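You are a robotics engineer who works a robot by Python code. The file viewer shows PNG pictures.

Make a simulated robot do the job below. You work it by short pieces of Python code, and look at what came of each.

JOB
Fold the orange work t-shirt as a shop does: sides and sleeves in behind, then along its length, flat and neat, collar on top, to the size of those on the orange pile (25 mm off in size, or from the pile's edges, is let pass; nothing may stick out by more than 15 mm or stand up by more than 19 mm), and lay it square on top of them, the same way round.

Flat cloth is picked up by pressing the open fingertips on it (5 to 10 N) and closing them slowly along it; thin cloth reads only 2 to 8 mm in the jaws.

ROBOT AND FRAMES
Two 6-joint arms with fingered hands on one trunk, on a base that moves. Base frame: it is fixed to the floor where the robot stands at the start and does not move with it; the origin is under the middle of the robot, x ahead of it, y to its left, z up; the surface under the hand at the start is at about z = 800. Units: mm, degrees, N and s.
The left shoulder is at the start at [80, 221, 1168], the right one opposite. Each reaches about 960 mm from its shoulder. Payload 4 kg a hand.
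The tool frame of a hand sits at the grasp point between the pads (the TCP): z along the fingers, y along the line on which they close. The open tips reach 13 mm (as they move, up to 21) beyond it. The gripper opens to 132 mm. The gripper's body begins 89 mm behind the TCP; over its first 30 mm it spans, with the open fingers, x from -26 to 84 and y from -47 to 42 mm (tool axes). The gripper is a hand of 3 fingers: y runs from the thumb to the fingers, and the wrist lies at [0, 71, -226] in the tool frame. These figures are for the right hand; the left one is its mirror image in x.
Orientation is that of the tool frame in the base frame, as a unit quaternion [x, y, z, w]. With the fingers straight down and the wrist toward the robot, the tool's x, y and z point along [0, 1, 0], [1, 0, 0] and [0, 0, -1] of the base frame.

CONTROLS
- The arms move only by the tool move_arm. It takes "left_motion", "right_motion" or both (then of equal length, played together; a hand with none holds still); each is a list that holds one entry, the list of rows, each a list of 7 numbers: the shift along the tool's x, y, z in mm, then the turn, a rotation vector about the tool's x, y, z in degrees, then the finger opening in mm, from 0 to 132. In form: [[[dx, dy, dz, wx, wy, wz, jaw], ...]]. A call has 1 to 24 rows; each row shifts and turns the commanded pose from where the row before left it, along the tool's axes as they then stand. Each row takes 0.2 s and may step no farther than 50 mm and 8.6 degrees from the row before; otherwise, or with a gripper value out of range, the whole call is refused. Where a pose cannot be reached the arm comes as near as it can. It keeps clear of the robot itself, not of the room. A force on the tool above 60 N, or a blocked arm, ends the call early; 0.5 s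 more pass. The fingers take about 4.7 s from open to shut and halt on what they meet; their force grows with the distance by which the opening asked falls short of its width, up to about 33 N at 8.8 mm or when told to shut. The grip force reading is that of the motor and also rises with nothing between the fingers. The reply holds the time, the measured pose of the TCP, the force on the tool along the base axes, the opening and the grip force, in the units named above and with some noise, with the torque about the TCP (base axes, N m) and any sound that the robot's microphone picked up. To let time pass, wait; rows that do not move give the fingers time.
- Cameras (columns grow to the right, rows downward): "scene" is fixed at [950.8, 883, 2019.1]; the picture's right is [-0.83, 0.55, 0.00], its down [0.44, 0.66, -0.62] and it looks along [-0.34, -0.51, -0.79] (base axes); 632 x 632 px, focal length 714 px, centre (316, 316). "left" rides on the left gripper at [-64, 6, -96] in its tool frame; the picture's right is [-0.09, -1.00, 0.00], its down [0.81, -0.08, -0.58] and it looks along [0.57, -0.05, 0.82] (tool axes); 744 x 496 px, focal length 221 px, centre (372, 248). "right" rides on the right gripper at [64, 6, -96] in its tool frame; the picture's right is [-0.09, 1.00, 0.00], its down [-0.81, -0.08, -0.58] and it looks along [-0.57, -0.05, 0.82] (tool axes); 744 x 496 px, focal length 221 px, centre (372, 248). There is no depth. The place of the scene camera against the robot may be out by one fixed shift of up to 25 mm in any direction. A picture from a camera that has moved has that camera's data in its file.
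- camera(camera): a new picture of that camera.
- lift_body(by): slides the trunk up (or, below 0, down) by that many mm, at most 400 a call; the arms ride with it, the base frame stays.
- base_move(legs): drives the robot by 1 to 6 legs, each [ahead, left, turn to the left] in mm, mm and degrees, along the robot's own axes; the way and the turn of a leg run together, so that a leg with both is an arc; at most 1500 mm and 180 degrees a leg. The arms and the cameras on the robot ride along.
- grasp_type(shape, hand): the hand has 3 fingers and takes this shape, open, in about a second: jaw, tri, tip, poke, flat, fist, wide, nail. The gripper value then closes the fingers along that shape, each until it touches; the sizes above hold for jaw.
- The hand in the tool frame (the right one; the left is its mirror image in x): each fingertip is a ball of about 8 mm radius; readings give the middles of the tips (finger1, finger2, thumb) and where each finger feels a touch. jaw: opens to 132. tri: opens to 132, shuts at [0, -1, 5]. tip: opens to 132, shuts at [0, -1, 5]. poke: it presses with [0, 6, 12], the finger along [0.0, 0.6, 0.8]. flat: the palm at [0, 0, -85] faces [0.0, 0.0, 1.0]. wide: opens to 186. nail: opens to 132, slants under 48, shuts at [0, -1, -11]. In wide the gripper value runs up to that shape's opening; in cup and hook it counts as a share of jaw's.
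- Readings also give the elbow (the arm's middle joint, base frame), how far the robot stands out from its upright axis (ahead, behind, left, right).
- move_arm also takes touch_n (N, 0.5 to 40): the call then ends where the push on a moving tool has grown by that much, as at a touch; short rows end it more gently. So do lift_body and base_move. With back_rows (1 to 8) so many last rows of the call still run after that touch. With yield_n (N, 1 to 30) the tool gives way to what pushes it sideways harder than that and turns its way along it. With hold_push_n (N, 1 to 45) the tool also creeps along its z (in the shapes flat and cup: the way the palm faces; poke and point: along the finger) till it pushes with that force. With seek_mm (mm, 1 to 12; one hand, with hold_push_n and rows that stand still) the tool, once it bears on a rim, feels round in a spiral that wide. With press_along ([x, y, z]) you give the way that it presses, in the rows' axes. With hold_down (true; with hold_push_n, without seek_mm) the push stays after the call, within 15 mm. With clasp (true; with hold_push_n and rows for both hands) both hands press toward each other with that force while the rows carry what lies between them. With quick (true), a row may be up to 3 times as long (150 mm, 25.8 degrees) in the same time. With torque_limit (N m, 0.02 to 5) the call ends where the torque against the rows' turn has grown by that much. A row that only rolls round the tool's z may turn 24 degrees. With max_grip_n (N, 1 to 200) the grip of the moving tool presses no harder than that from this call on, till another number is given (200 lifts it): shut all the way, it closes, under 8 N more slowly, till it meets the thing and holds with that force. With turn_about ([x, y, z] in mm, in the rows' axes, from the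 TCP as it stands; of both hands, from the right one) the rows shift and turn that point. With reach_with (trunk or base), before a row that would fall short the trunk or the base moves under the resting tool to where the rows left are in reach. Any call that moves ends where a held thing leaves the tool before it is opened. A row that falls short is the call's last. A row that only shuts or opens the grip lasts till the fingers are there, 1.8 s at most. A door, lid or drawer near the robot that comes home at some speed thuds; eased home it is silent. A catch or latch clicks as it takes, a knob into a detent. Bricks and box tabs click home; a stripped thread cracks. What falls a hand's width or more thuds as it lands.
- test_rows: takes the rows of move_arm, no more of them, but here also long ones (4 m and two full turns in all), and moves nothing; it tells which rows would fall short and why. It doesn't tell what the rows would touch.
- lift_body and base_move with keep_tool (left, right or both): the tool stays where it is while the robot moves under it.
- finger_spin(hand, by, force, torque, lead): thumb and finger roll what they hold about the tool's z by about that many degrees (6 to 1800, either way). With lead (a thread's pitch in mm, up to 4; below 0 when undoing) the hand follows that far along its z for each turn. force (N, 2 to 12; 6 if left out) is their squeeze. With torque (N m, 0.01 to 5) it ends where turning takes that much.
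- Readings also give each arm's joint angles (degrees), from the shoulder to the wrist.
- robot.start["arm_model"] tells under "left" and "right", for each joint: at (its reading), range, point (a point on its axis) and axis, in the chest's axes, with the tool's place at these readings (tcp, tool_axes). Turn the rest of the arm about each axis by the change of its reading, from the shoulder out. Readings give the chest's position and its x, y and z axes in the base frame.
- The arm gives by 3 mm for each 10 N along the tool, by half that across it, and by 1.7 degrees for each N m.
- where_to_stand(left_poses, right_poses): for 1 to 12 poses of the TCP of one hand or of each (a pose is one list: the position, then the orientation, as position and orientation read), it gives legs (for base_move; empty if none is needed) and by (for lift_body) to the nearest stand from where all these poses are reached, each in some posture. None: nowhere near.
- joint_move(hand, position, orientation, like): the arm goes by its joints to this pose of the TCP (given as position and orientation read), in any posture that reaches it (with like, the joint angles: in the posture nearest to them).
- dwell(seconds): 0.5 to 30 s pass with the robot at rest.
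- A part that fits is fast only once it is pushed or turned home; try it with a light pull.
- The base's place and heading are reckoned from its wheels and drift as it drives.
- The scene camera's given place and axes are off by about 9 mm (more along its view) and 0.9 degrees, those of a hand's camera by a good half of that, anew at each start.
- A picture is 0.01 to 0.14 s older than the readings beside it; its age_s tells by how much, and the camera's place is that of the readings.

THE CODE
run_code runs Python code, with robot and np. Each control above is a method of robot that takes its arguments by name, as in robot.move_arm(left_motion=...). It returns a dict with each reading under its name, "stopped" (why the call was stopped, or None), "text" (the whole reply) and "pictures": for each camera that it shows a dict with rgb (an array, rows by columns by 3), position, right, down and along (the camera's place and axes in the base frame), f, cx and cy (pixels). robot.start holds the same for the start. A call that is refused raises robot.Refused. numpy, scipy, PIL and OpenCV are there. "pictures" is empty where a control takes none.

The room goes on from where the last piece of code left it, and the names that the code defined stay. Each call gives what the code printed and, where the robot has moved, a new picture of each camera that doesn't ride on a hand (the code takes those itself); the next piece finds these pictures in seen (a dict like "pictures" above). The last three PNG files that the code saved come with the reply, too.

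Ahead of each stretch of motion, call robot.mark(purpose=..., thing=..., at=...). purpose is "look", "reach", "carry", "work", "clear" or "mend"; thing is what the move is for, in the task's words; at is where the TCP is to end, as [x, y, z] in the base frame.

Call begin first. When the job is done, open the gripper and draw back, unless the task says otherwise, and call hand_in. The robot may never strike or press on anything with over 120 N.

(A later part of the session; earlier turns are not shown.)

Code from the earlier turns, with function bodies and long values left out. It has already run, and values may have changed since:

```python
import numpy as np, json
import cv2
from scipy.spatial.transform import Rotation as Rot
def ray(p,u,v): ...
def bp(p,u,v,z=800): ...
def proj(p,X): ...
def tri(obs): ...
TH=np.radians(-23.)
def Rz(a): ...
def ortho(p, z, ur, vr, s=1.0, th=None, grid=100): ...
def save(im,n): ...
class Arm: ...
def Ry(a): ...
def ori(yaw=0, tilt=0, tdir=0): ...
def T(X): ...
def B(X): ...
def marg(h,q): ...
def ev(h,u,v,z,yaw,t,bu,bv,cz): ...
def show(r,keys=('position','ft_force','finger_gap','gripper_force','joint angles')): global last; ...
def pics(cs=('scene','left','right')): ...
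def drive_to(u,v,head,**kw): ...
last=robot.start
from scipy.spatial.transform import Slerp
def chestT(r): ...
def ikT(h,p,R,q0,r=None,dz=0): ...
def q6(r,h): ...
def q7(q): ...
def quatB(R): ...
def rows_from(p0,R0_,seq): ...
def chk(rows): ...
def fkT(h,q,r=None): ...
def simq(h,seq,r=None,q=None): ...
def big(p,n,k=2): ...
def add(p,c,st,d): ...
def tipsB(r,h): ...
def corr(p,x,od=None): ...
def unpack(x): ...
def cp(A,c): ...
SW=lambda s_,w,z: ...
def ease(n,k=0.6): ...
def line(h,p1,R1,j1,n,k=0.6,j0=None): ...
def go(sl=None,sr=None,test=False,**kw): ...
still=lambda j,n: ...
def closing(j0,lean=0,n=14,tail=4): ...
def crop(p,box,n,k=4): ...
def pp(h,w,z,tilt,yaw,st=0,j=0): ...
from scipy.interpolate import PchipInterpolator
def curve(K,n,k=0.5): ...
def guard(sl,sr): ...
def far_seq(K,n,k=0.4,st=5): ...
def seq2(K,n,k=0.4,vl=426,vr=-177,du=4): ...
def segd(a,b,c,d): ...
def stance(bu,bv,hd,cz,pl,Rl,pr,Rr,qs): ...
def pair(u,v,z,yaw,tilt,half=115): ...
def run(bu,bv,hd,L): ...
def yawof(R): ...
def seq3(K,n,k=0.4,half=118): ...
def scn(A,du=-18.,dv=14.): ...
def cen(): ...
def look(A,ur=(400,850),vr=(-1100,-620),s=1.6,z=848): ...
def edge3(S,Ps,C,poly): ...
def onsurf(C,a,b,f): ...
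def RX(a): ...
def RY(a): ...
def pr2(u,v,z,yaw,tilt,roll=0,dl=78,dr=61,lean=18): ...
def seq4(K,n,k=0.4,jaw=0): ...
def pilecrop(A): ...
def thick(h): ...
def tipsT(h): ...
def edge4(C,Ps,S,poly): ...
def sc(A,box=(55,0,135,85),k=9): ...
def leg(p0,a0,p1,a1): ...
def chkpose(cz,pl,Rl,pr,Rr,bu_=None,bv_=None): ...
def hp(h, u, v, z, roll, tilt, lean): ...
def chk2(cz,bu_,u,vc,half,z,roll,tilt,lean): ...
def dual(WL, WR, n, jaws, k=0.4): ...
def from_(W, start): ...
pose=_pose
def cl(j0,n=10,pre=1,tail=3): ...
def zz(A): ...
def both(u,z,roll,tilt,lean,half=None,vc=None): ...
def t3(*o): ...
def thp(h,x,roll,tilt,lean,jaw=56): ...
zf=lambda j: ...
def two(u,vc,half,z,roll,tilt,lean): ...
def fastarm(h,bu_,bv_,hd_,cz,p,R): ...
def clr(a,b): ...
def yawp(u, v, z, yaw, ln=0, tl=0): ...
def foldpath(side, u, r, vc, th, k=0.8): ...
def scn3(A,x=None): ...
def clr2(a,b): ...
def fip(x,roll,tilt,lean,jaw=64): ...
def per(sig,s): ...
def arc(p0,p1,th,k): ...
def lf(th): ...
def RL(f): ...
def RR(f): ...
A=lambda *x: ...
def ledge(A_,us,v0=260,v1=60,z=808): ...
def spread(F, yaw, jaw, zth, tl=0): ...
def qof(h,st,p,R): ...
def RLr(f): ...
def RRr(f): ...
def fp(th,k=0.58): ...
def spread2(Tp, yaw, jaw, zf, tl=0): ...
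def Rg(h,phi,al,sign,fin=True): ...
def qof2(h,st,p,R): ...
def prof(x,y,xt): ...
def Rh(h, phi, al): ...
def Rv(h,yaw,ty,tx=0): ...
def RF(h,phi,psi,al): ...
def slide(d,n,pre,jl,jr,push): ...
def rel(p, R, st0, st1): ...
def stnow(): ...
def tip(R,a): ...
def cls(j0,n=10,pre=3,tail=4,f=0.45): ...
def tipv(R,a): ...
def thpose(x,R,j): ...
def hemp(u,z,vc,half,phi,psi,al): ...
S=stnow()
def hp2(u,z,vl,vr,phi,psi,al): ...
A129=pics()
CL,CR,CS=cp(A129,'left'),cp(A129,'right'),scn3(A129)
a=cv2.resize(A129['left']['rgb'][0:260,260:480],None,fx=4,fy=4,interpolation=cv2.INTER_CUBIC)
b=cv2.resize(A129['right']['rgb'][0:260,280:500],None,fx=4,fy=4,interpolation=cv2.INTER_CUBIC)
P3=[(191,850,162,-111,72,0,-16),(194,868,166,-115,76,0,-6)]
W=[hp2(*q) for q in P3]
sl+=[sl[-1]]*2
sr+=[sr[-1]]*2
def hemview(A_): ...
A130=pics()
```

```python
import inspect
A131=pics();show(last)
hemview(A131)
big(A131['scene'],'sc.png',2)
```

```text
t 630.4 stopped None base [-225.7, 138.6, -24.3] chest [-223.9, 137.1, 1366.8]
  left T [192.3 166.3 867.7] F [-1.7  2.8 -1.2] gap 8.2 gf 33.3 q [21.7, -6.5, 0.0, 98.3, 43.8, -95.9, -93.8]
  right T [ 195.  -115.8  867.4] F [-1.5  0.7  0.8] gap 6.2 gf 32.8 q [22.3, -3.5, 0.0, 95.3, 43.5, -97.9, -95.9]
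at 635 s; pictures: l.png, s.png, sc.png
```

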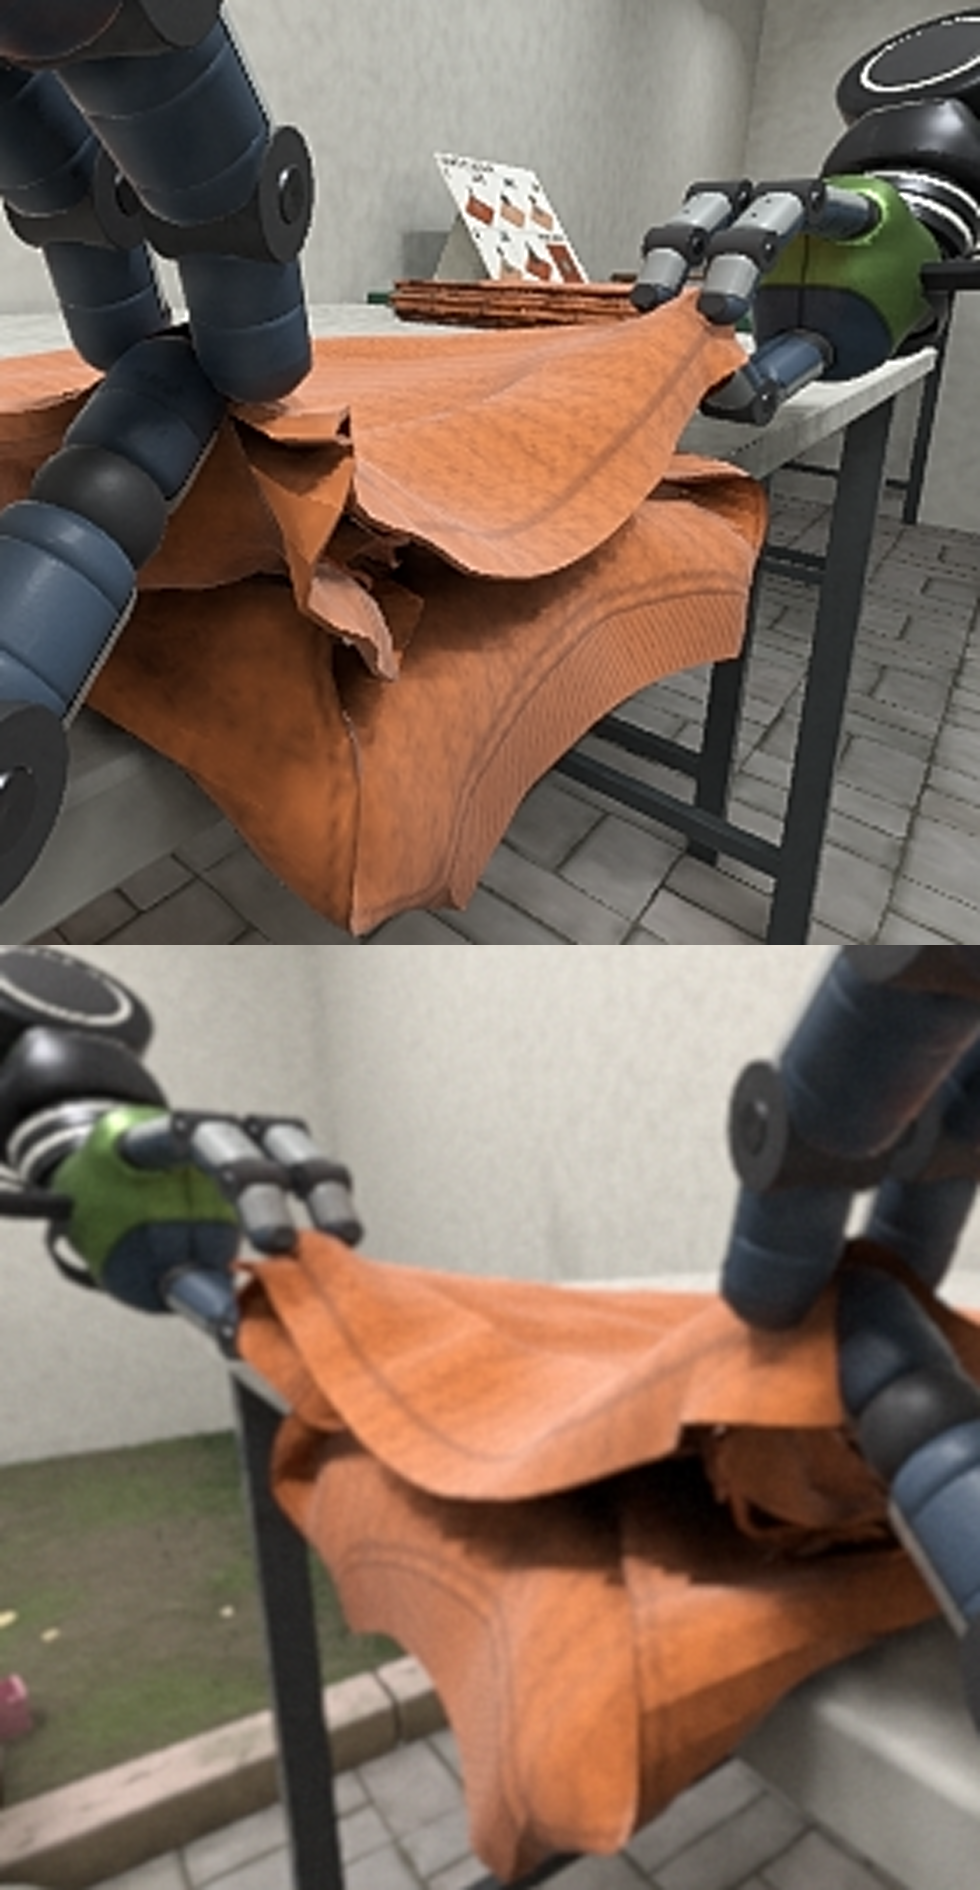

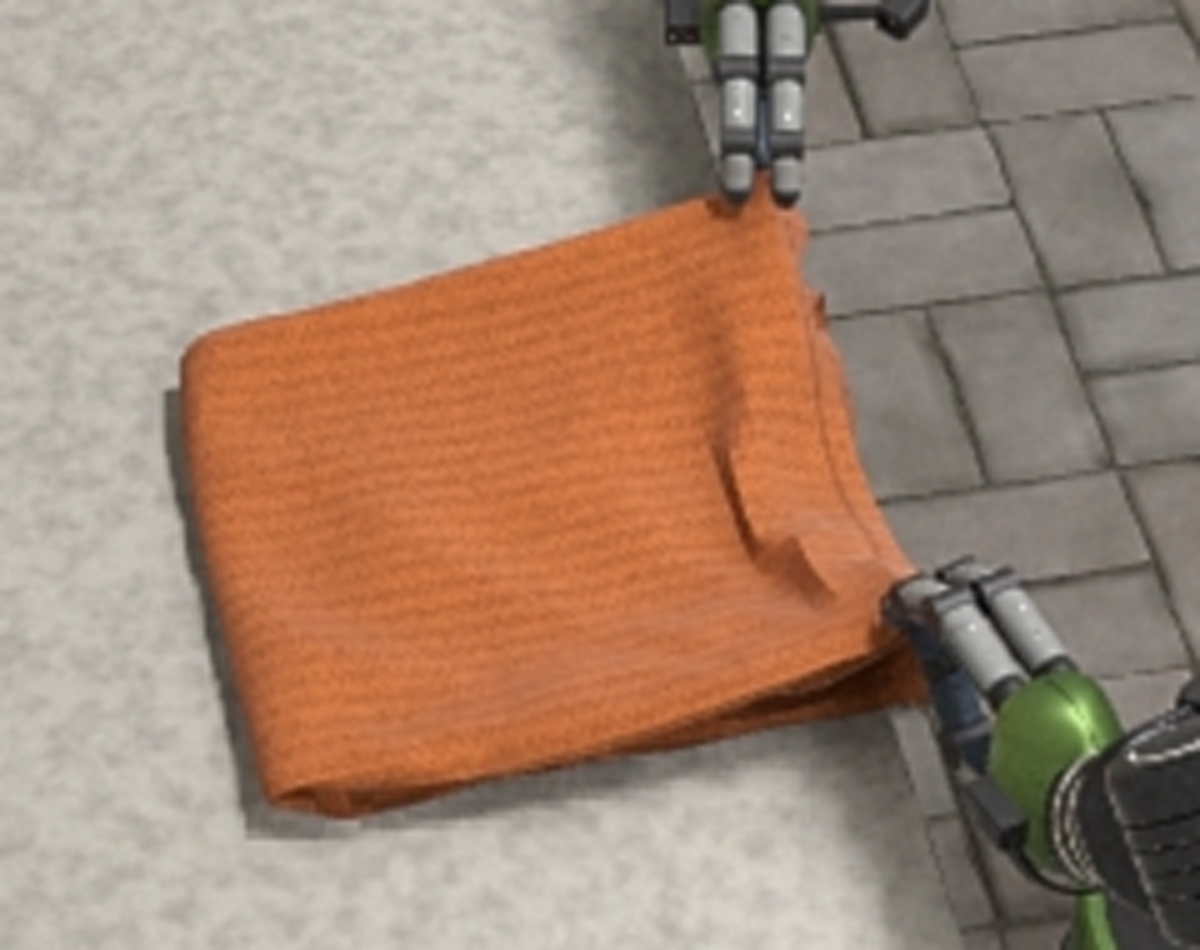

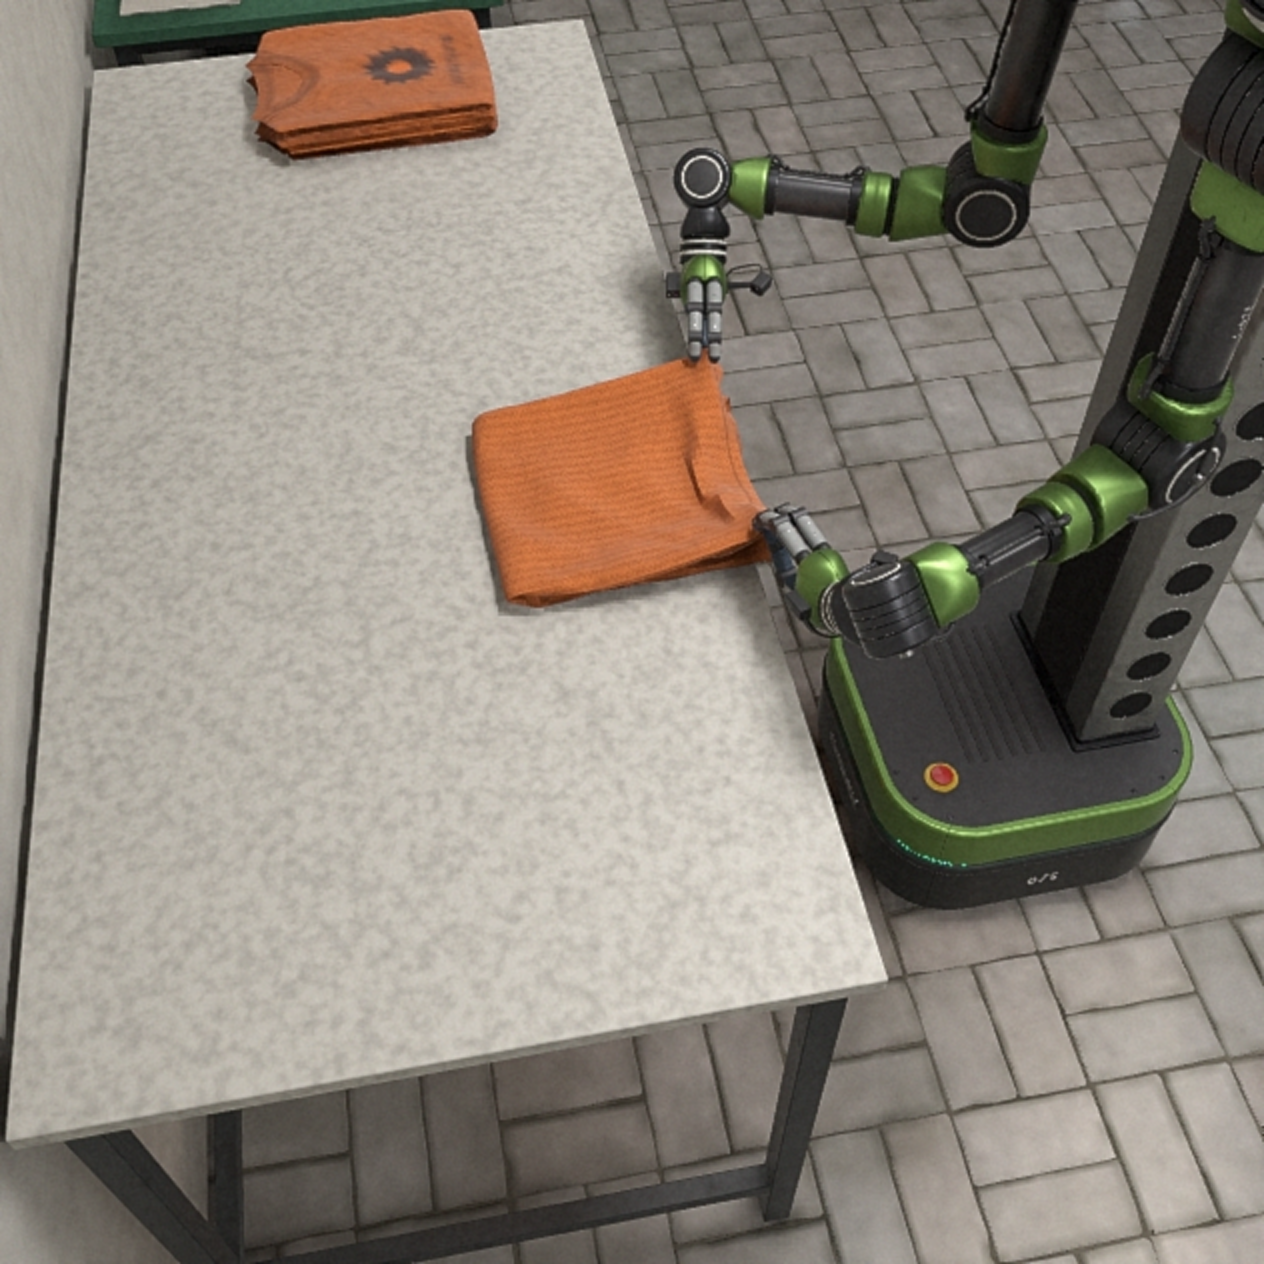

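```python
def Lp(x,y): # displayed (rot -1) -> left pixel
    return (270+y/3.5, (980-x)/3.5)
def Rp(x,y):
    y=y-945; return (210+(945-y)/3.5, x/3.5)
Lc=np.array([Lp(*p) for p in [(355,515),(400,535),(450,565),(500,577),(550,573),(600,550),(640,510),(665,470),(690,420),(720,380)]])
Rc=np.array([Rp(*p) for p in [(680,1450),(600,1480),(540,1497),(480,1500),(420,1485),(370,1450),(320,1400),(280,1335),(245,1275)]])
Sc=np.array([(200+x/5,140+y/5) for x,y in [(805,235),(800,270),(822,340),(843,385),(853,440),(875,510),(905,565)]])
from scipy.interpolate import interp1d
def dens(C,n=200):
    d=np.r_[0,np.cumsum(np.linalg.norm(np.diff(C,axis=0),axis=1))];return interp1d(d,C,axis=0,kind='quadratic')(np.linspace(0,d[-1],n))
cl_,cr_,cs_=cp(A131,'left'),cp(A131,'right'),scn3(A131)
Ld,Rd,Sd=dens(Lc),dens(Rc),dens(Sc)
for v in range(140,-101,-20):
    U,Z=np.meshgrid(np.arange(140,220,1.),np.arange(790,880,1.))
    X=np.stack([U.ravel(),np.full(U.size,v),Z.ravel()],1);Xb=X@Rz(TH).T
    E=[]
    for c,D in((cl_,Ld),(cr_,Rd),(cs_,Sd)):
        q=proj(c,Xb);dist=np.min(np.linalg.norm(q[:,None]-D[None],axis=2),axis=1)*((Xb-c['position'])@c['along'])/c['f'];E.append(dist)
    E=np.array(E);i=np.argmin((E**2).sum(0));print(X[i],E[:,i].round(1))
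print(T(cl_['position']),T(cr_['position']))
for h in('left','right'): print(np.round(tipsT(h)),thick(h))
```

```text
[180. 140. 852.] [ 7.5  6.2 17.1]
[179. 120. 840.] [4.7 3.9 9.1]
[177. 100. 827.] [2.1 0.3 2.1]
[177.  80. 820.] [1.3 1.  0. ]
[178.  60. 815.] [1.1 1.4 0.6]
[178.  40. 813.] [1.4 1.4 0.1]
[178.  20. 813.] [1.4 1.  0.3]
[177.   0. 816.] [0.4 0.3 0.5]
[176. -20. 821.] [1.7 0.9 1.5]
[178. -40. 825.] [1.6 0.8 1.9]
[181. -60. 831.] [0.4 0.1 1. ]
[182. -80. 839.] [1.  0.5 0.2]
[ 179. -100.  845.] [2.8 3.9 1.4]
[115.5 248.2 885.3] [ 110.2 -191.7  882.3]
[[182. 162. 871.]
 [205. 167. 873.]
 [192. 168. 864.]] [(np.float64(-11.5), -1.9), (np.float64(12.0), -0.1)]
[[ 184. -111.  871.]
 [ 208. -115.  873.]
 [ 195. -117.  863.]] [(np.float64(12.4), -0.6), (np.float64(-12.3), 0.2)]
at 635 s; pictures: none, as the robot has not moved
```

```python
robot.mark(purpose='work',thing='orange work t-shirt: lay the hem on the shoulders',at=B(A(190,163,835)).tolist())
a=hp2(192,850,166,-115,73,0,-16);b=hp2(190.5,835,163,-109,70,0,-26)
sl,sr=dual([a[0],b[0]],[a[1],b[1]],8,0)
if guard(sl,sr): go(sl,sr)
A132=pics();hemview(A132)
save(ortho(scn3(A132),825,(100,540),(-190,240),2,grid=50),'o.png')
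```

```text
t 637.6 stopped None base [-225.7, 138.6, -24.3] chest [-224.1, 137.2, 1366.8]
  left T [189.9 162.6 835.2] F [-1.1  2.7  0.4] gap 8.2 gf 33.4 q [13.3, -10.4, 0.0, 107.9, 23.8, -93.5, -79.7]
  right T [ 191.3 -108.8  835.1] F [-0.8  0.3  0.8] gap 6.1 gf 33.1 q [14.1, -8.2, 0.0, 105.9, 24.0, -94.9, -82.3]
at 638 s; pictures: scene, l.png, s.png, o.png
```

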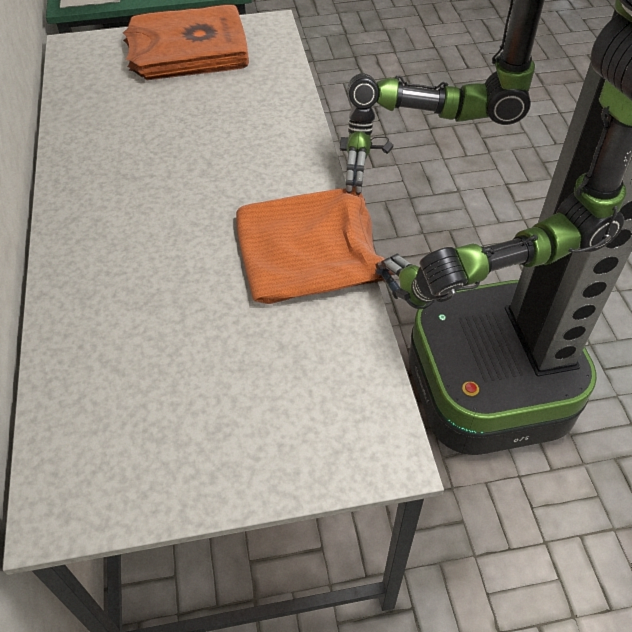

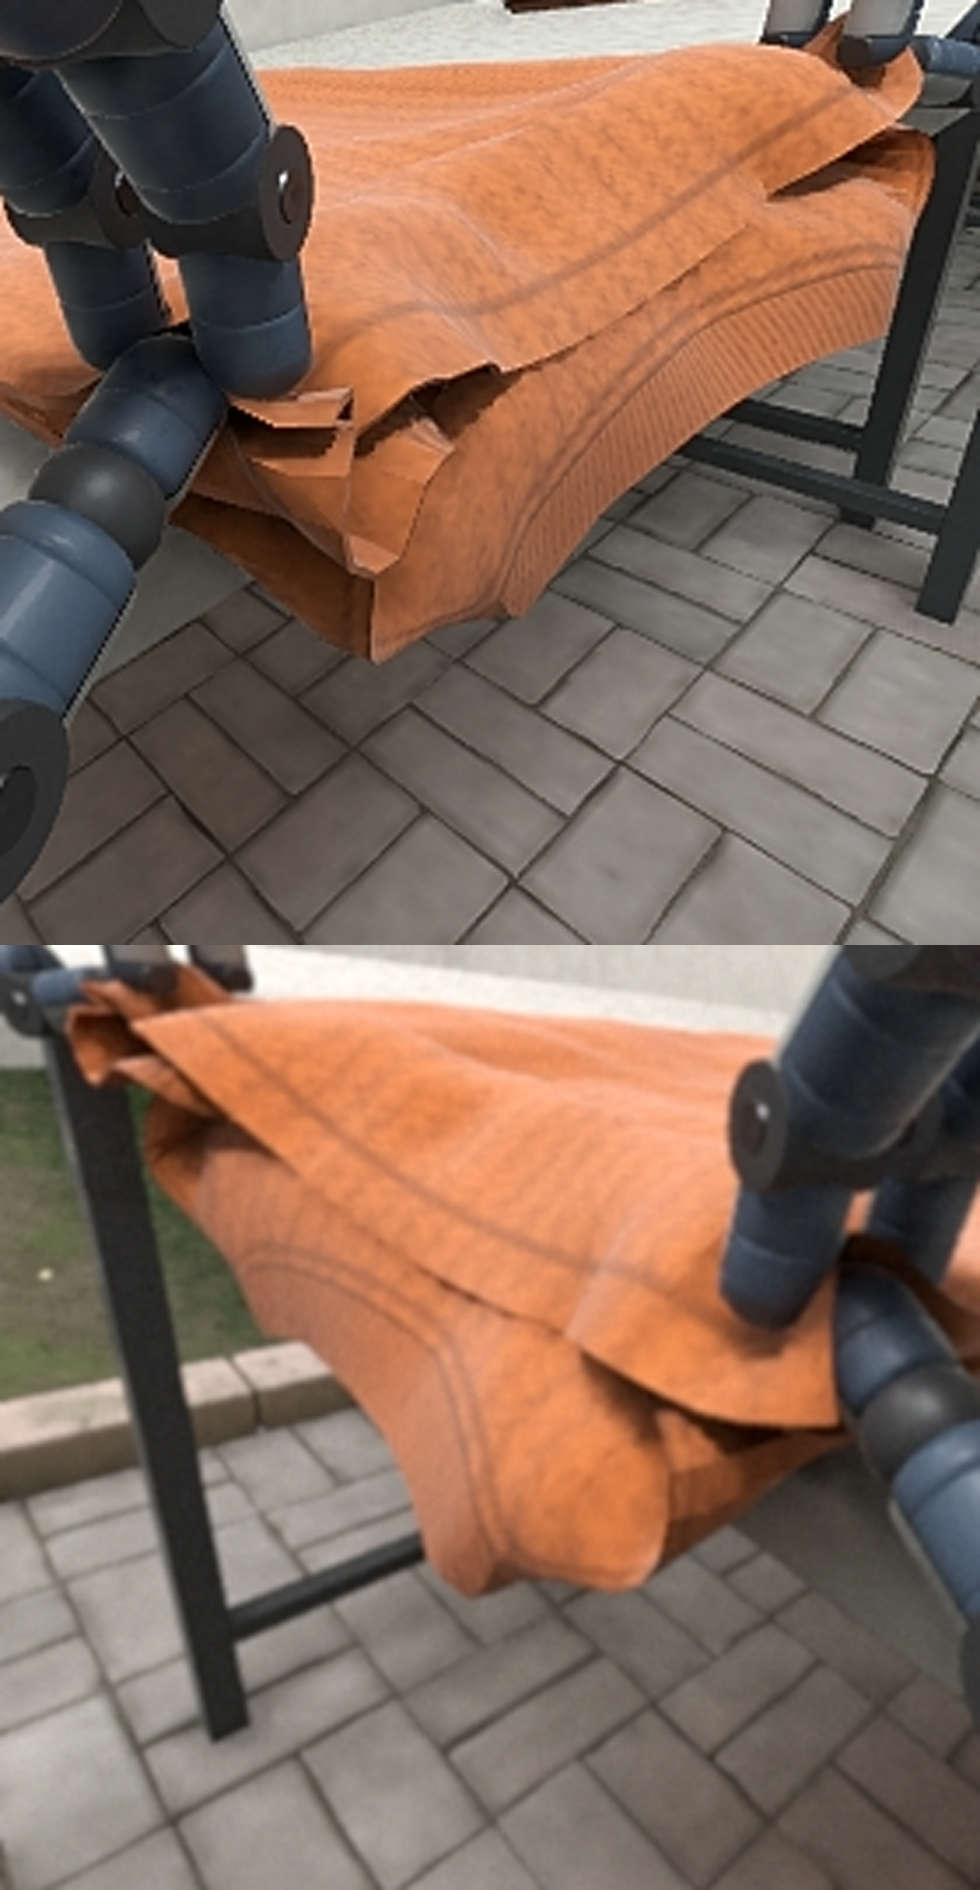

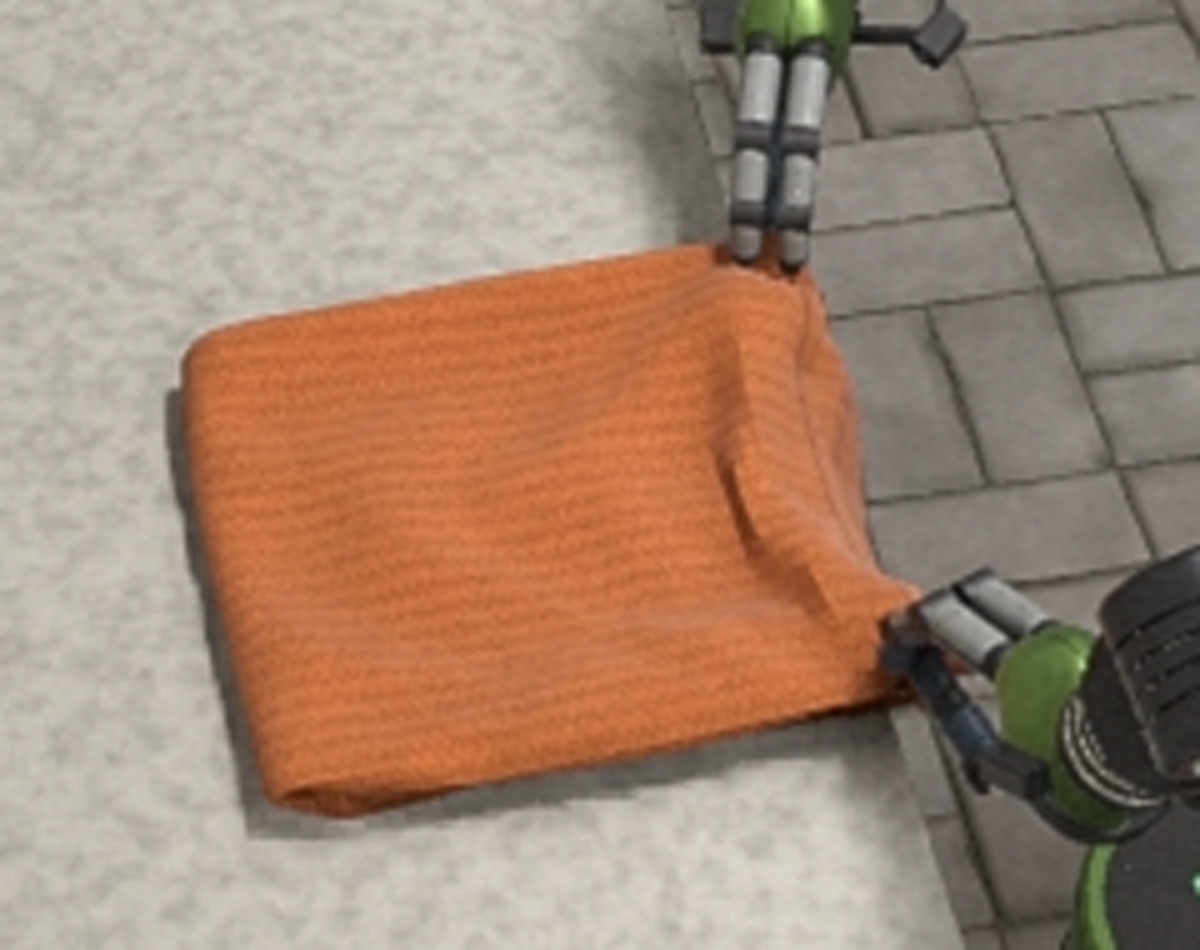

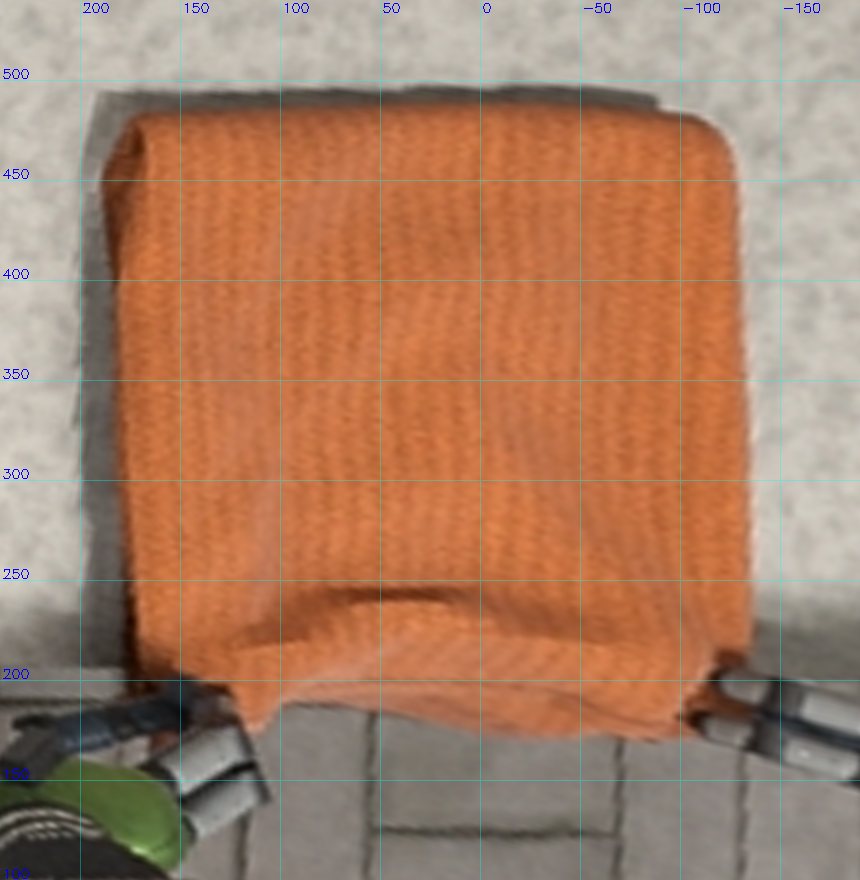

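```python
robot.mark(purpose='clear',thing='orange work t-shirt: let go of the hem',at=B(A(180,200,850)).tolist())
W={};
for h,s in(('left',1),('right',-1)):
    th=tipsT(h)[2];R=RF(h,70,0,-28);print(th)
    x1=th+A(0,0,-4);x2=x1+A(-5,s*16,-2);x3=x1+A(-10,s*38,-6)
    W[h]=[thpose(x1,R,22),thpose(x2,R,36),thpose(x3,R,56)]
def seq(W,js,ns):
    # waypoints with fixed numbers of rows
    out={}
    for h,w in W.items():
        P=[pose(last,h)]+list(w);k=np.r_[0,np.cumsum(ns)]
        f=PchipInterpolator(k,np.array([a[0] for a in P]));g=Slerp(k,Rot.from_matrix([a[1] for a in P]))
        J=js[h] if isinstance(js,dict) else js
        out[h]=[(f(i),g(i).as_matrix(),float(np.interp(i,k,J))) for i in range(1,k[-1]+1)]
    return out.get('left'),out.get('right')
sl,sr=seq(W,[6,22,36,56],[4,3,4])
if guard(sl,sr): go(sl,sr)
A133=pics();hemview(A133)
save(ortho(scn3(A133),825,(100,540),(-190,240),2,grid=50),'o.png')
for h in('left','right'): print(np.round(tipsT(h)))
```

```text
[188.7 165.6 832.1]
[ 190.7 -111.2  831.6]
t 640.8 stopped None base [-225.7, 138.6, -24.3] chest [-224.1, 137.2, 1366.8]
  left T [183.4 191.3 856.2] F [-1.4  2.8  0.3] gap 54.2 gf 0.1 q [17.7, -9.9, 0.0, 111.9, 22.4, -99.7, -82.0]
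  right T [ 185.5 -136.7  856. ] F [-1.   1.   0.6] gap 54.6 gf 0.0 q [18.0, -7.3, 0.0, 109.6, 22.3, -100.9, -84.8]
[[179. 168. 885.]
 [202. 176. 884.]
 [179. 203. 822.]]
[[ 181. -113.  884.]
 [ 204. -121.  884.]
 [ 180. -149.  821.]]
at 641 s; pictures: scene, l.png, s.png, o.png
```

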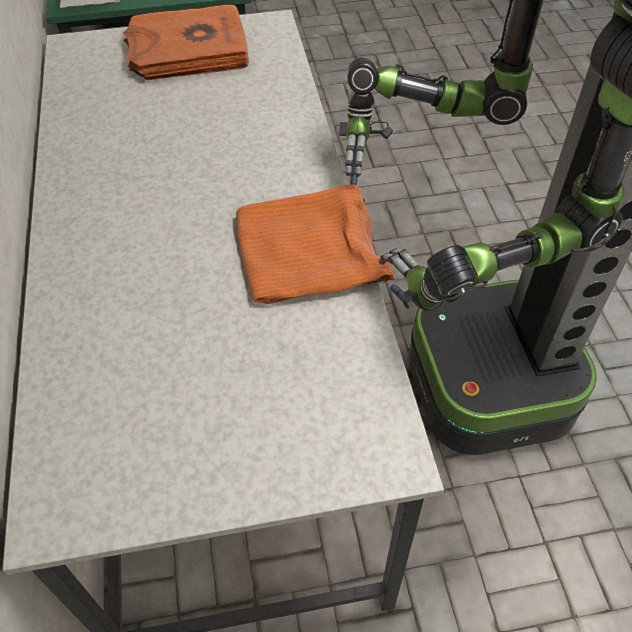

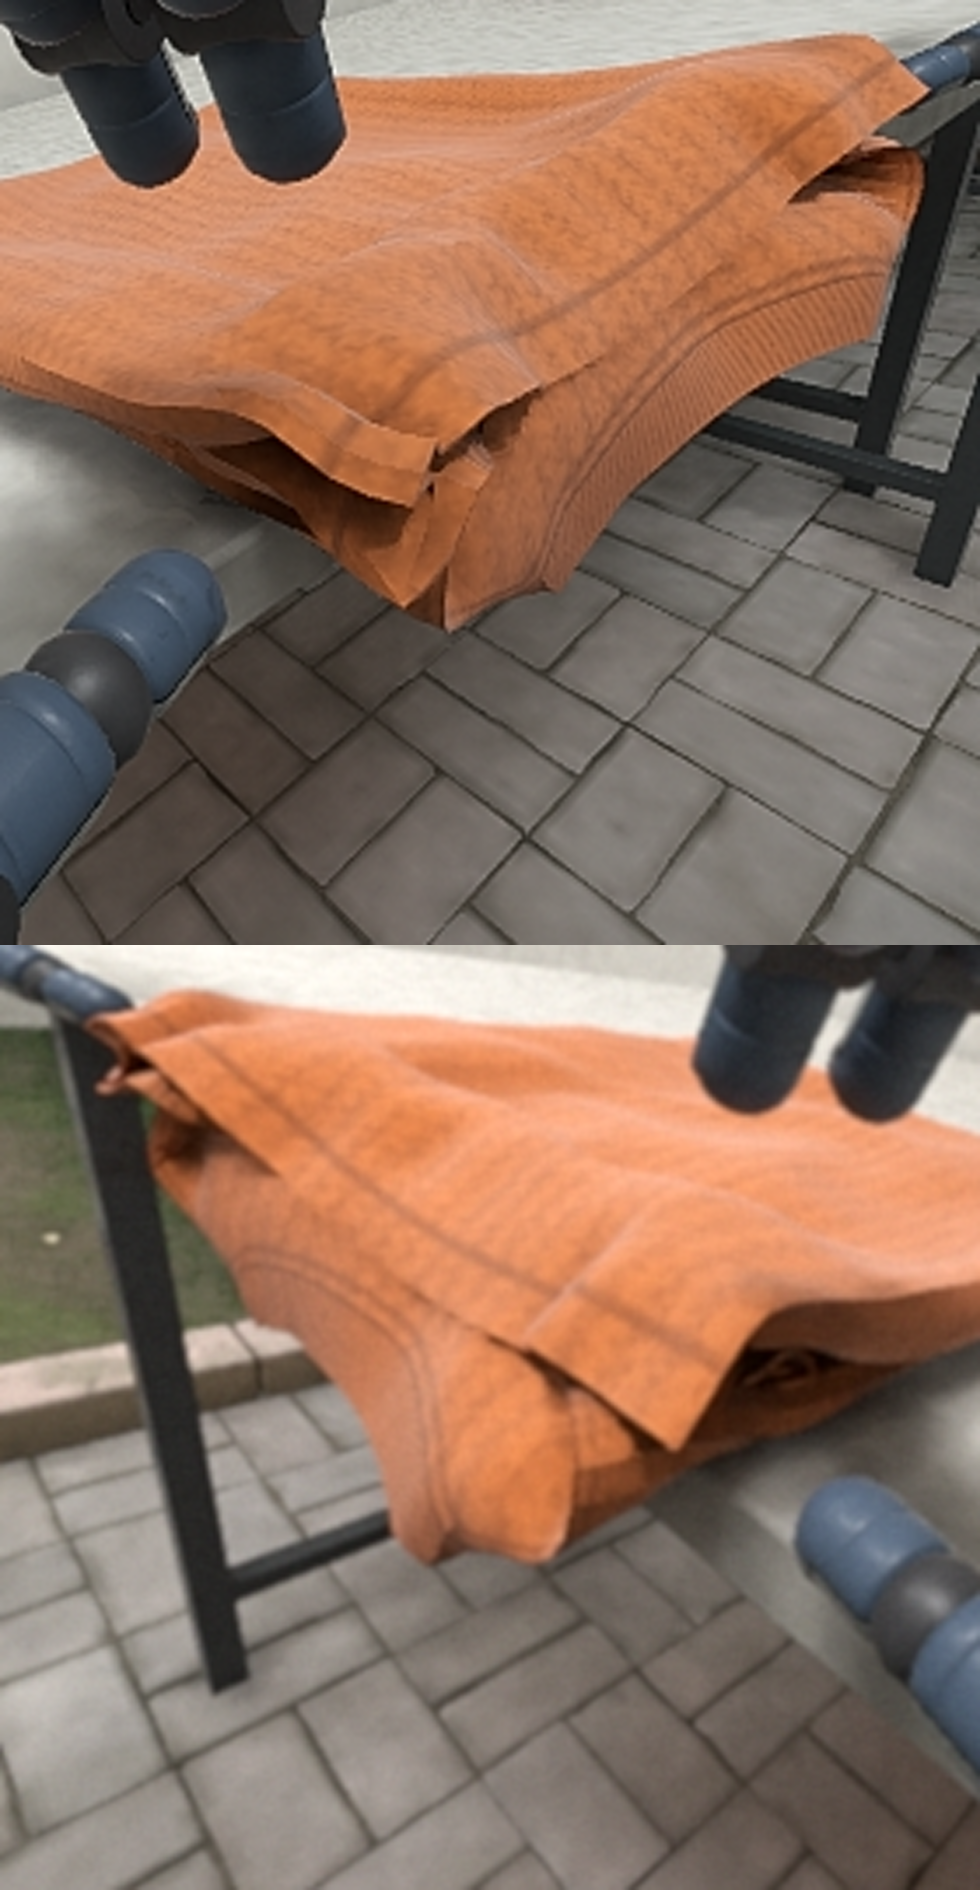

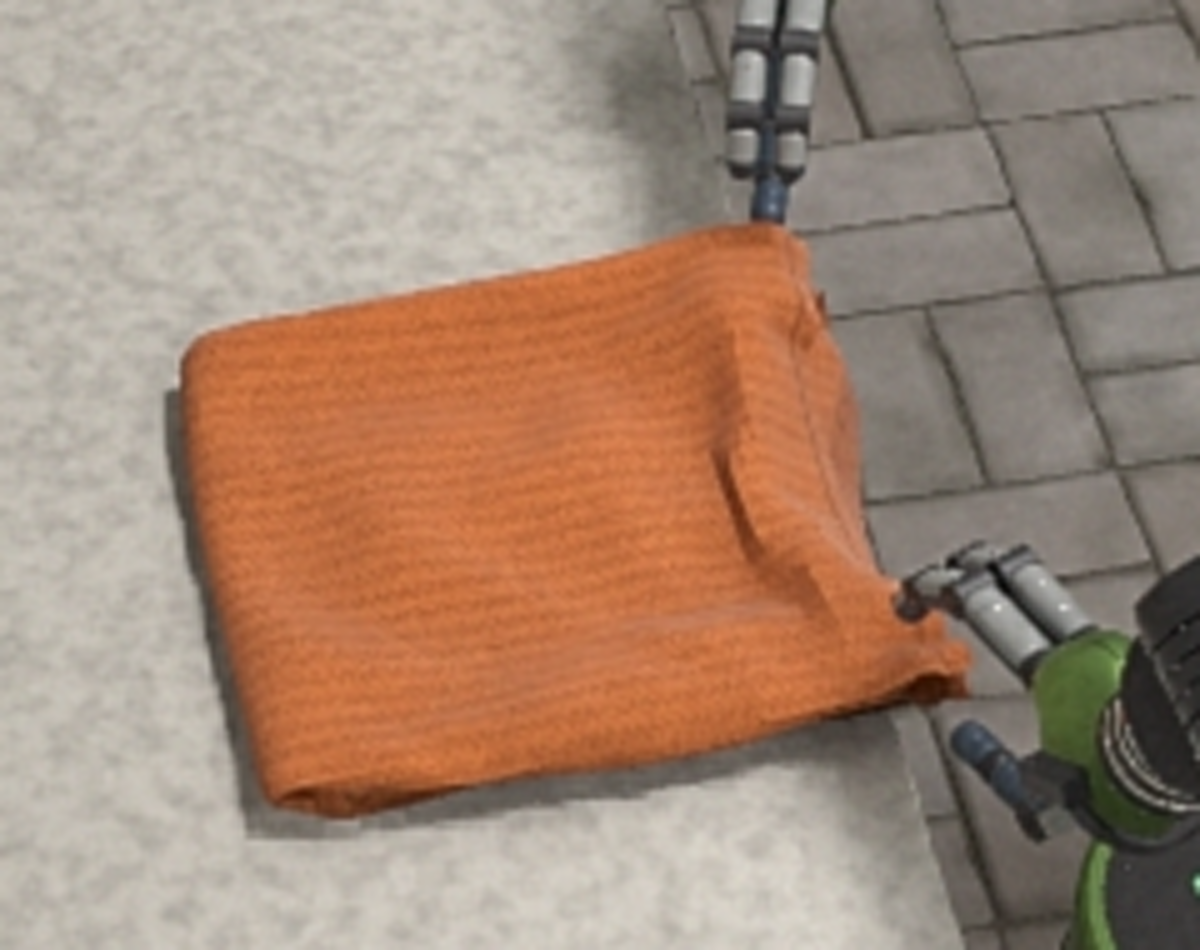

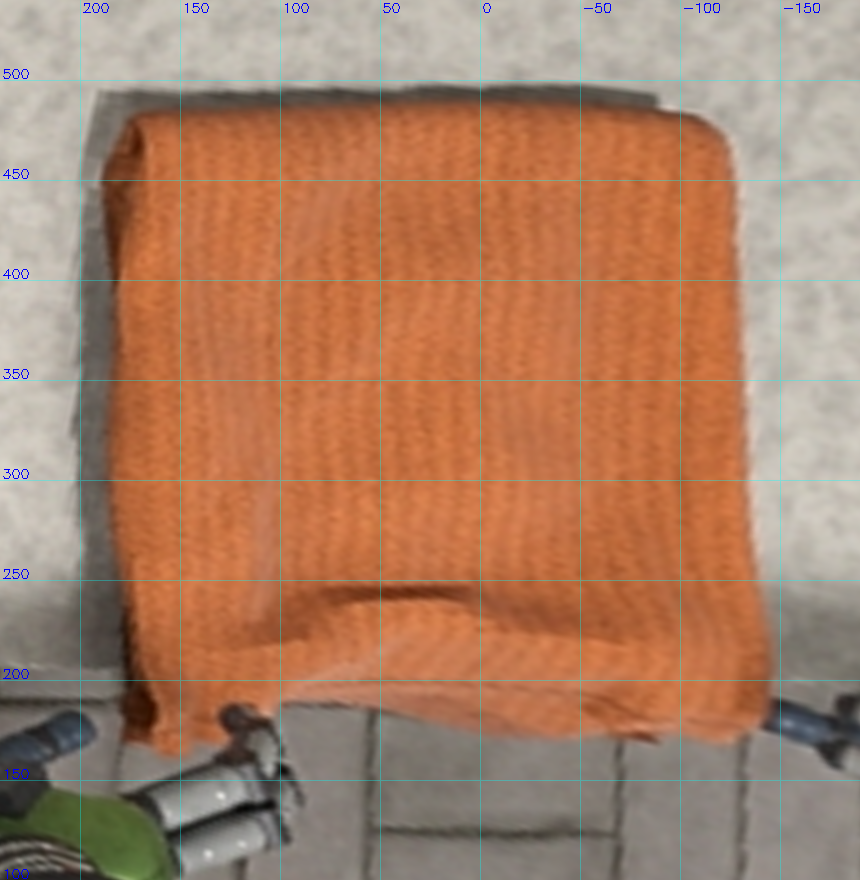

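```python
cl_,cr_,cs_=cp(A133,'left'),cp(A133,'right'),scn3(A133)
Sp=lambda x,y:(200+x/5,140+y/5)
print('R hem corner',t3((cr_,*Rp(678,1448)),(cl_,*Lp(927,95))))
print('R hem kink',t3((cr_,*Rp(527,1348)),(cl_,*Lp(790,203))))
print('L hem corner a',t3((cl_,*Lp(437,438)),(cr_,*Rp(88,1020))))
print('L hem corner b',t3((cl_,*Lp(412,505)),(cs_,*Sp(967,662))))
print('L sh corner',t3((cl_,*Lp(447,630)),(cr_,*Rp(150,1165))))
print('R sh corner',t3((cr_,*Rp(548,1560)),(cl_,*Lp(917,205))))
print('L neck',t3((cl_,*Lp(563,590)),(cr_,*Rp(258,1322))))
print('R neck',t3((cr_,*Rp(432,1562)),(cl_,*Lp(875,338))))
save(np.hstack([np.rot90(A133['left']['rgb'],-1),np.rot90(A133['right']['rgb'],1)]).repeat(2,0).repeat(2,1)[200:1200].copy(),'l.png')
save(np.hstack([ortho(cl_,820,(120,520),(60,240),2.5,grid=20),ortho(cr_,820,(120,520),(-190,-10),2.5,grid=20)]),'o.png')
```

```text
R hem corner (array([ 171.1, -118.9,  825. ]), [array([-2.1, -1.7]), array([-0.9,  1.1])])
R hem kink (array([185.1, -54.7, 806.7]), [array([-1.9, -1.9]), array([-1.3,  1.5])])
L hem corner a (array([168.1, 153.8, 830.2]), [array([ 1.9, -1.6]), array([0.8, 1. ])])
L hem corner b (array([166. , 162.9, 826.6]), [array([-3.6, -2.4]), array([0. , 1.1])])
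L sh corner (array([172.7, 148.2, 782.2]), [array([-1.9,  1.8]), array([-0.7, -1.5])])
R sh corner (array([162.6, -99.8, 792.9]), [array([-0.4, -0.3]), array([-0.1,  0.3])])
L neck (array([179. ,  88.5, 746.9]), [array([-1.5,  1.7]), array([-0.9, -1.6])])
R neck (array([159.5, -60.2, 762.5]), [array([-2.3, -2.9]), array([-1.2,  2.4])])
at 641 s; pictures: l.png, o.png
```

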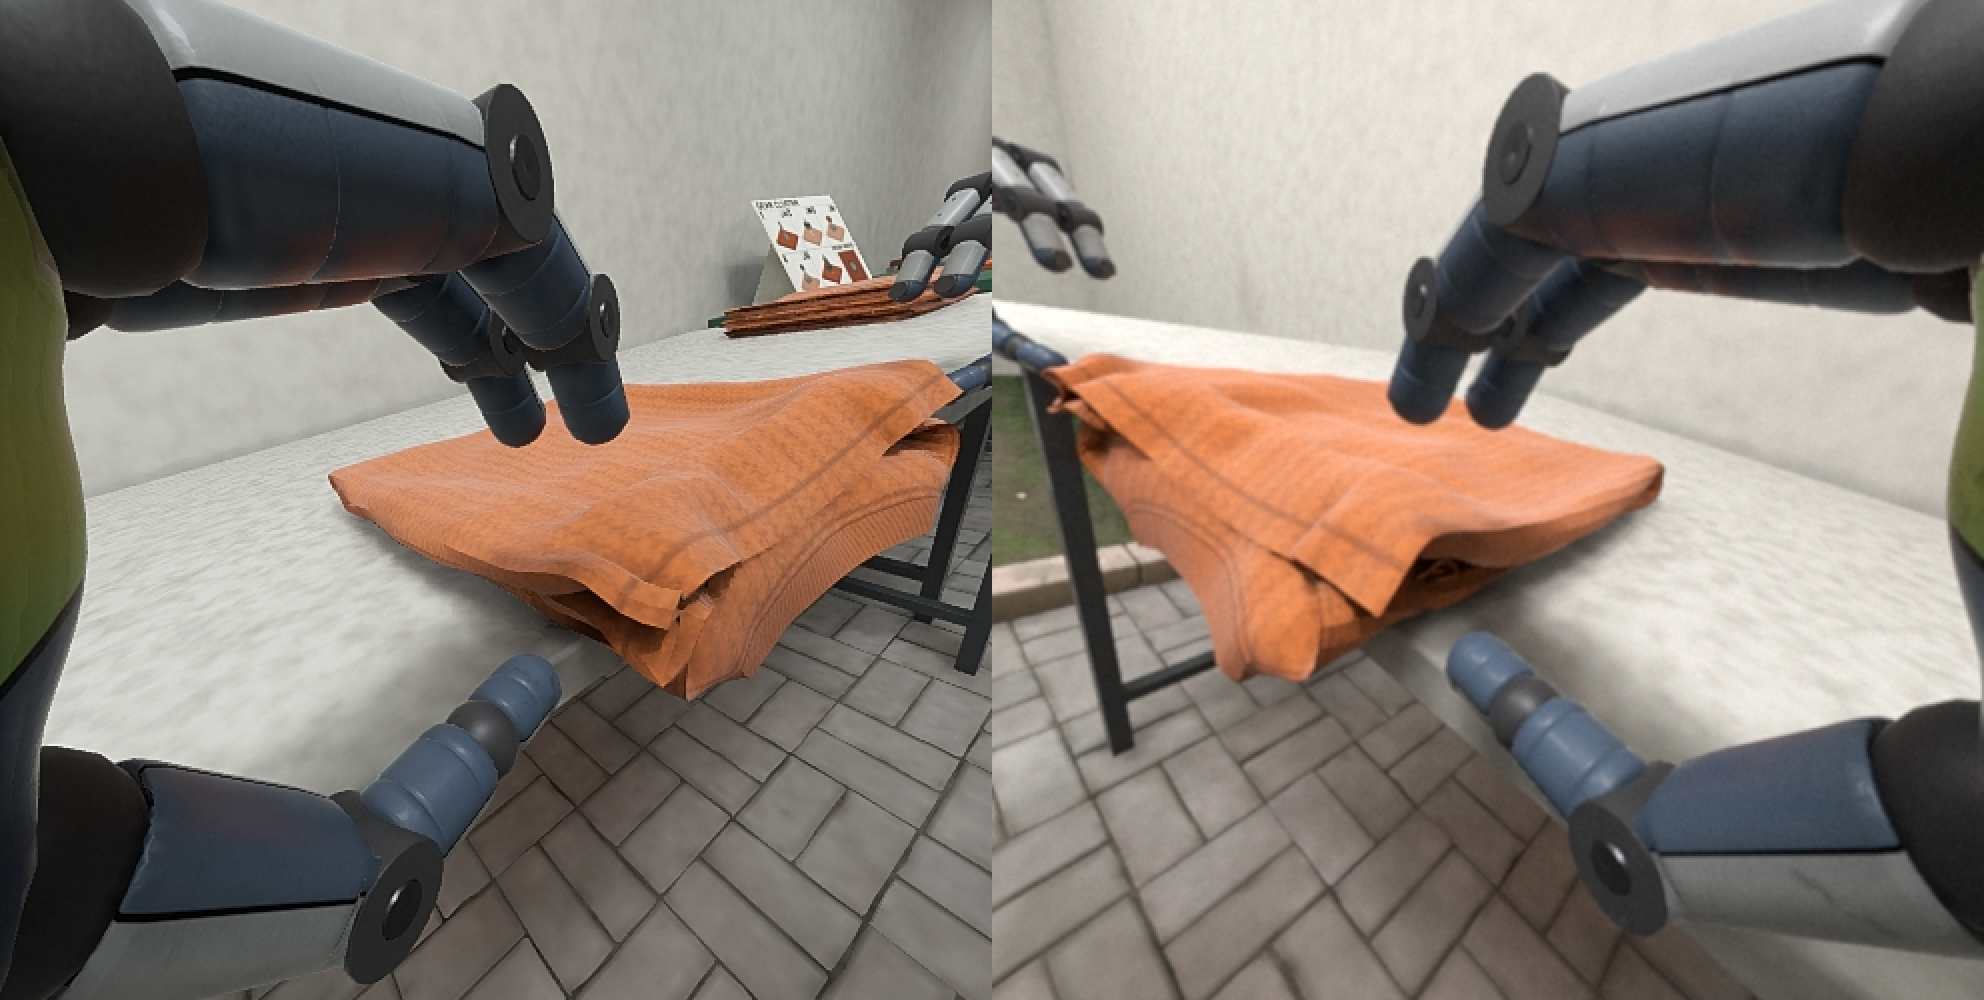

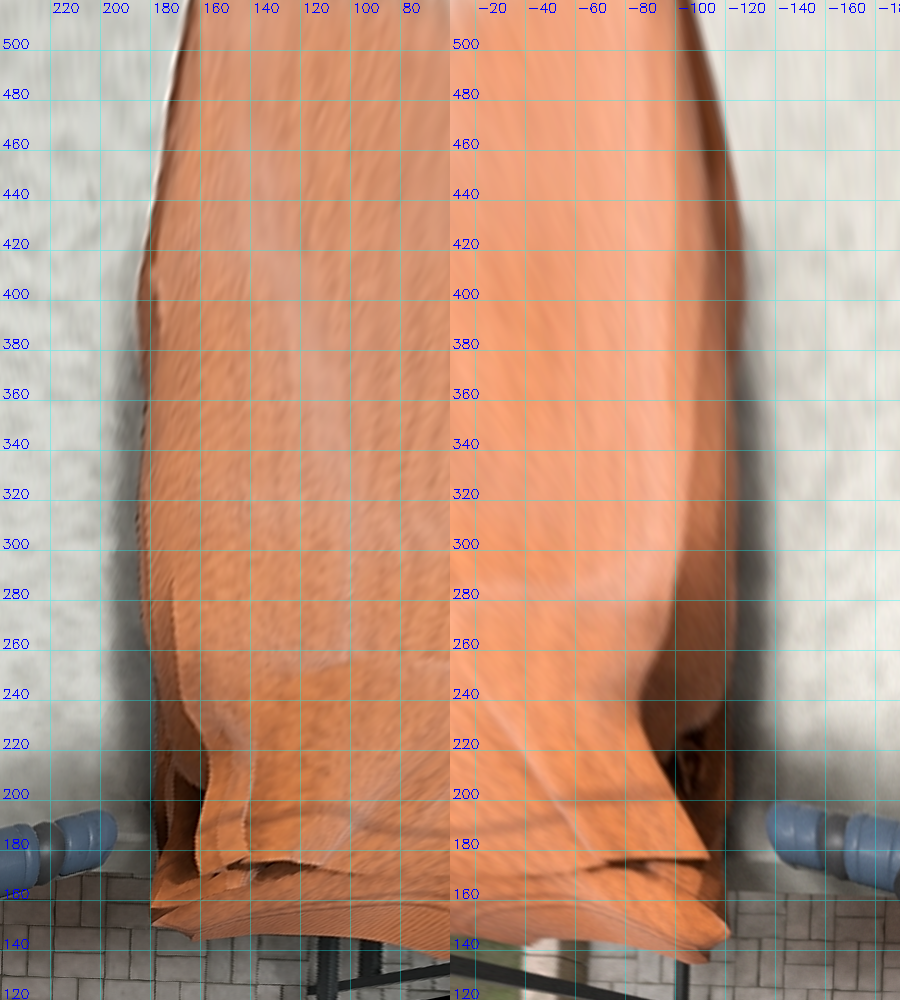

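```python
def avgpics(c,n=4):
    return np.mean([robot.camera(camera=c)['pictures'][c]['rgb'].astype(float) for _ in range(n)],axis=0)
il,ir=avgpics('left'),avgpics('right')
def gam(im,g=0.55): return (255*(np.clip(im,0,255)/255)**g).astype(np.uint8)
a=np.rot90(gam(il),-1)[350:460,200:400];b=np.rot90(gam(ir),1)[345:455,110:310]
save(np.vstack([cv2.resize(a,None,fx=7,fy=7,interpolation=cv2.INTER_CUBIC),cv2.resize(b,None,fx=7,fy=7,interpolation=cv2.INTER_CUBIC)]),'l.png')
```

```text
at 641 s; pictures: l.png
```

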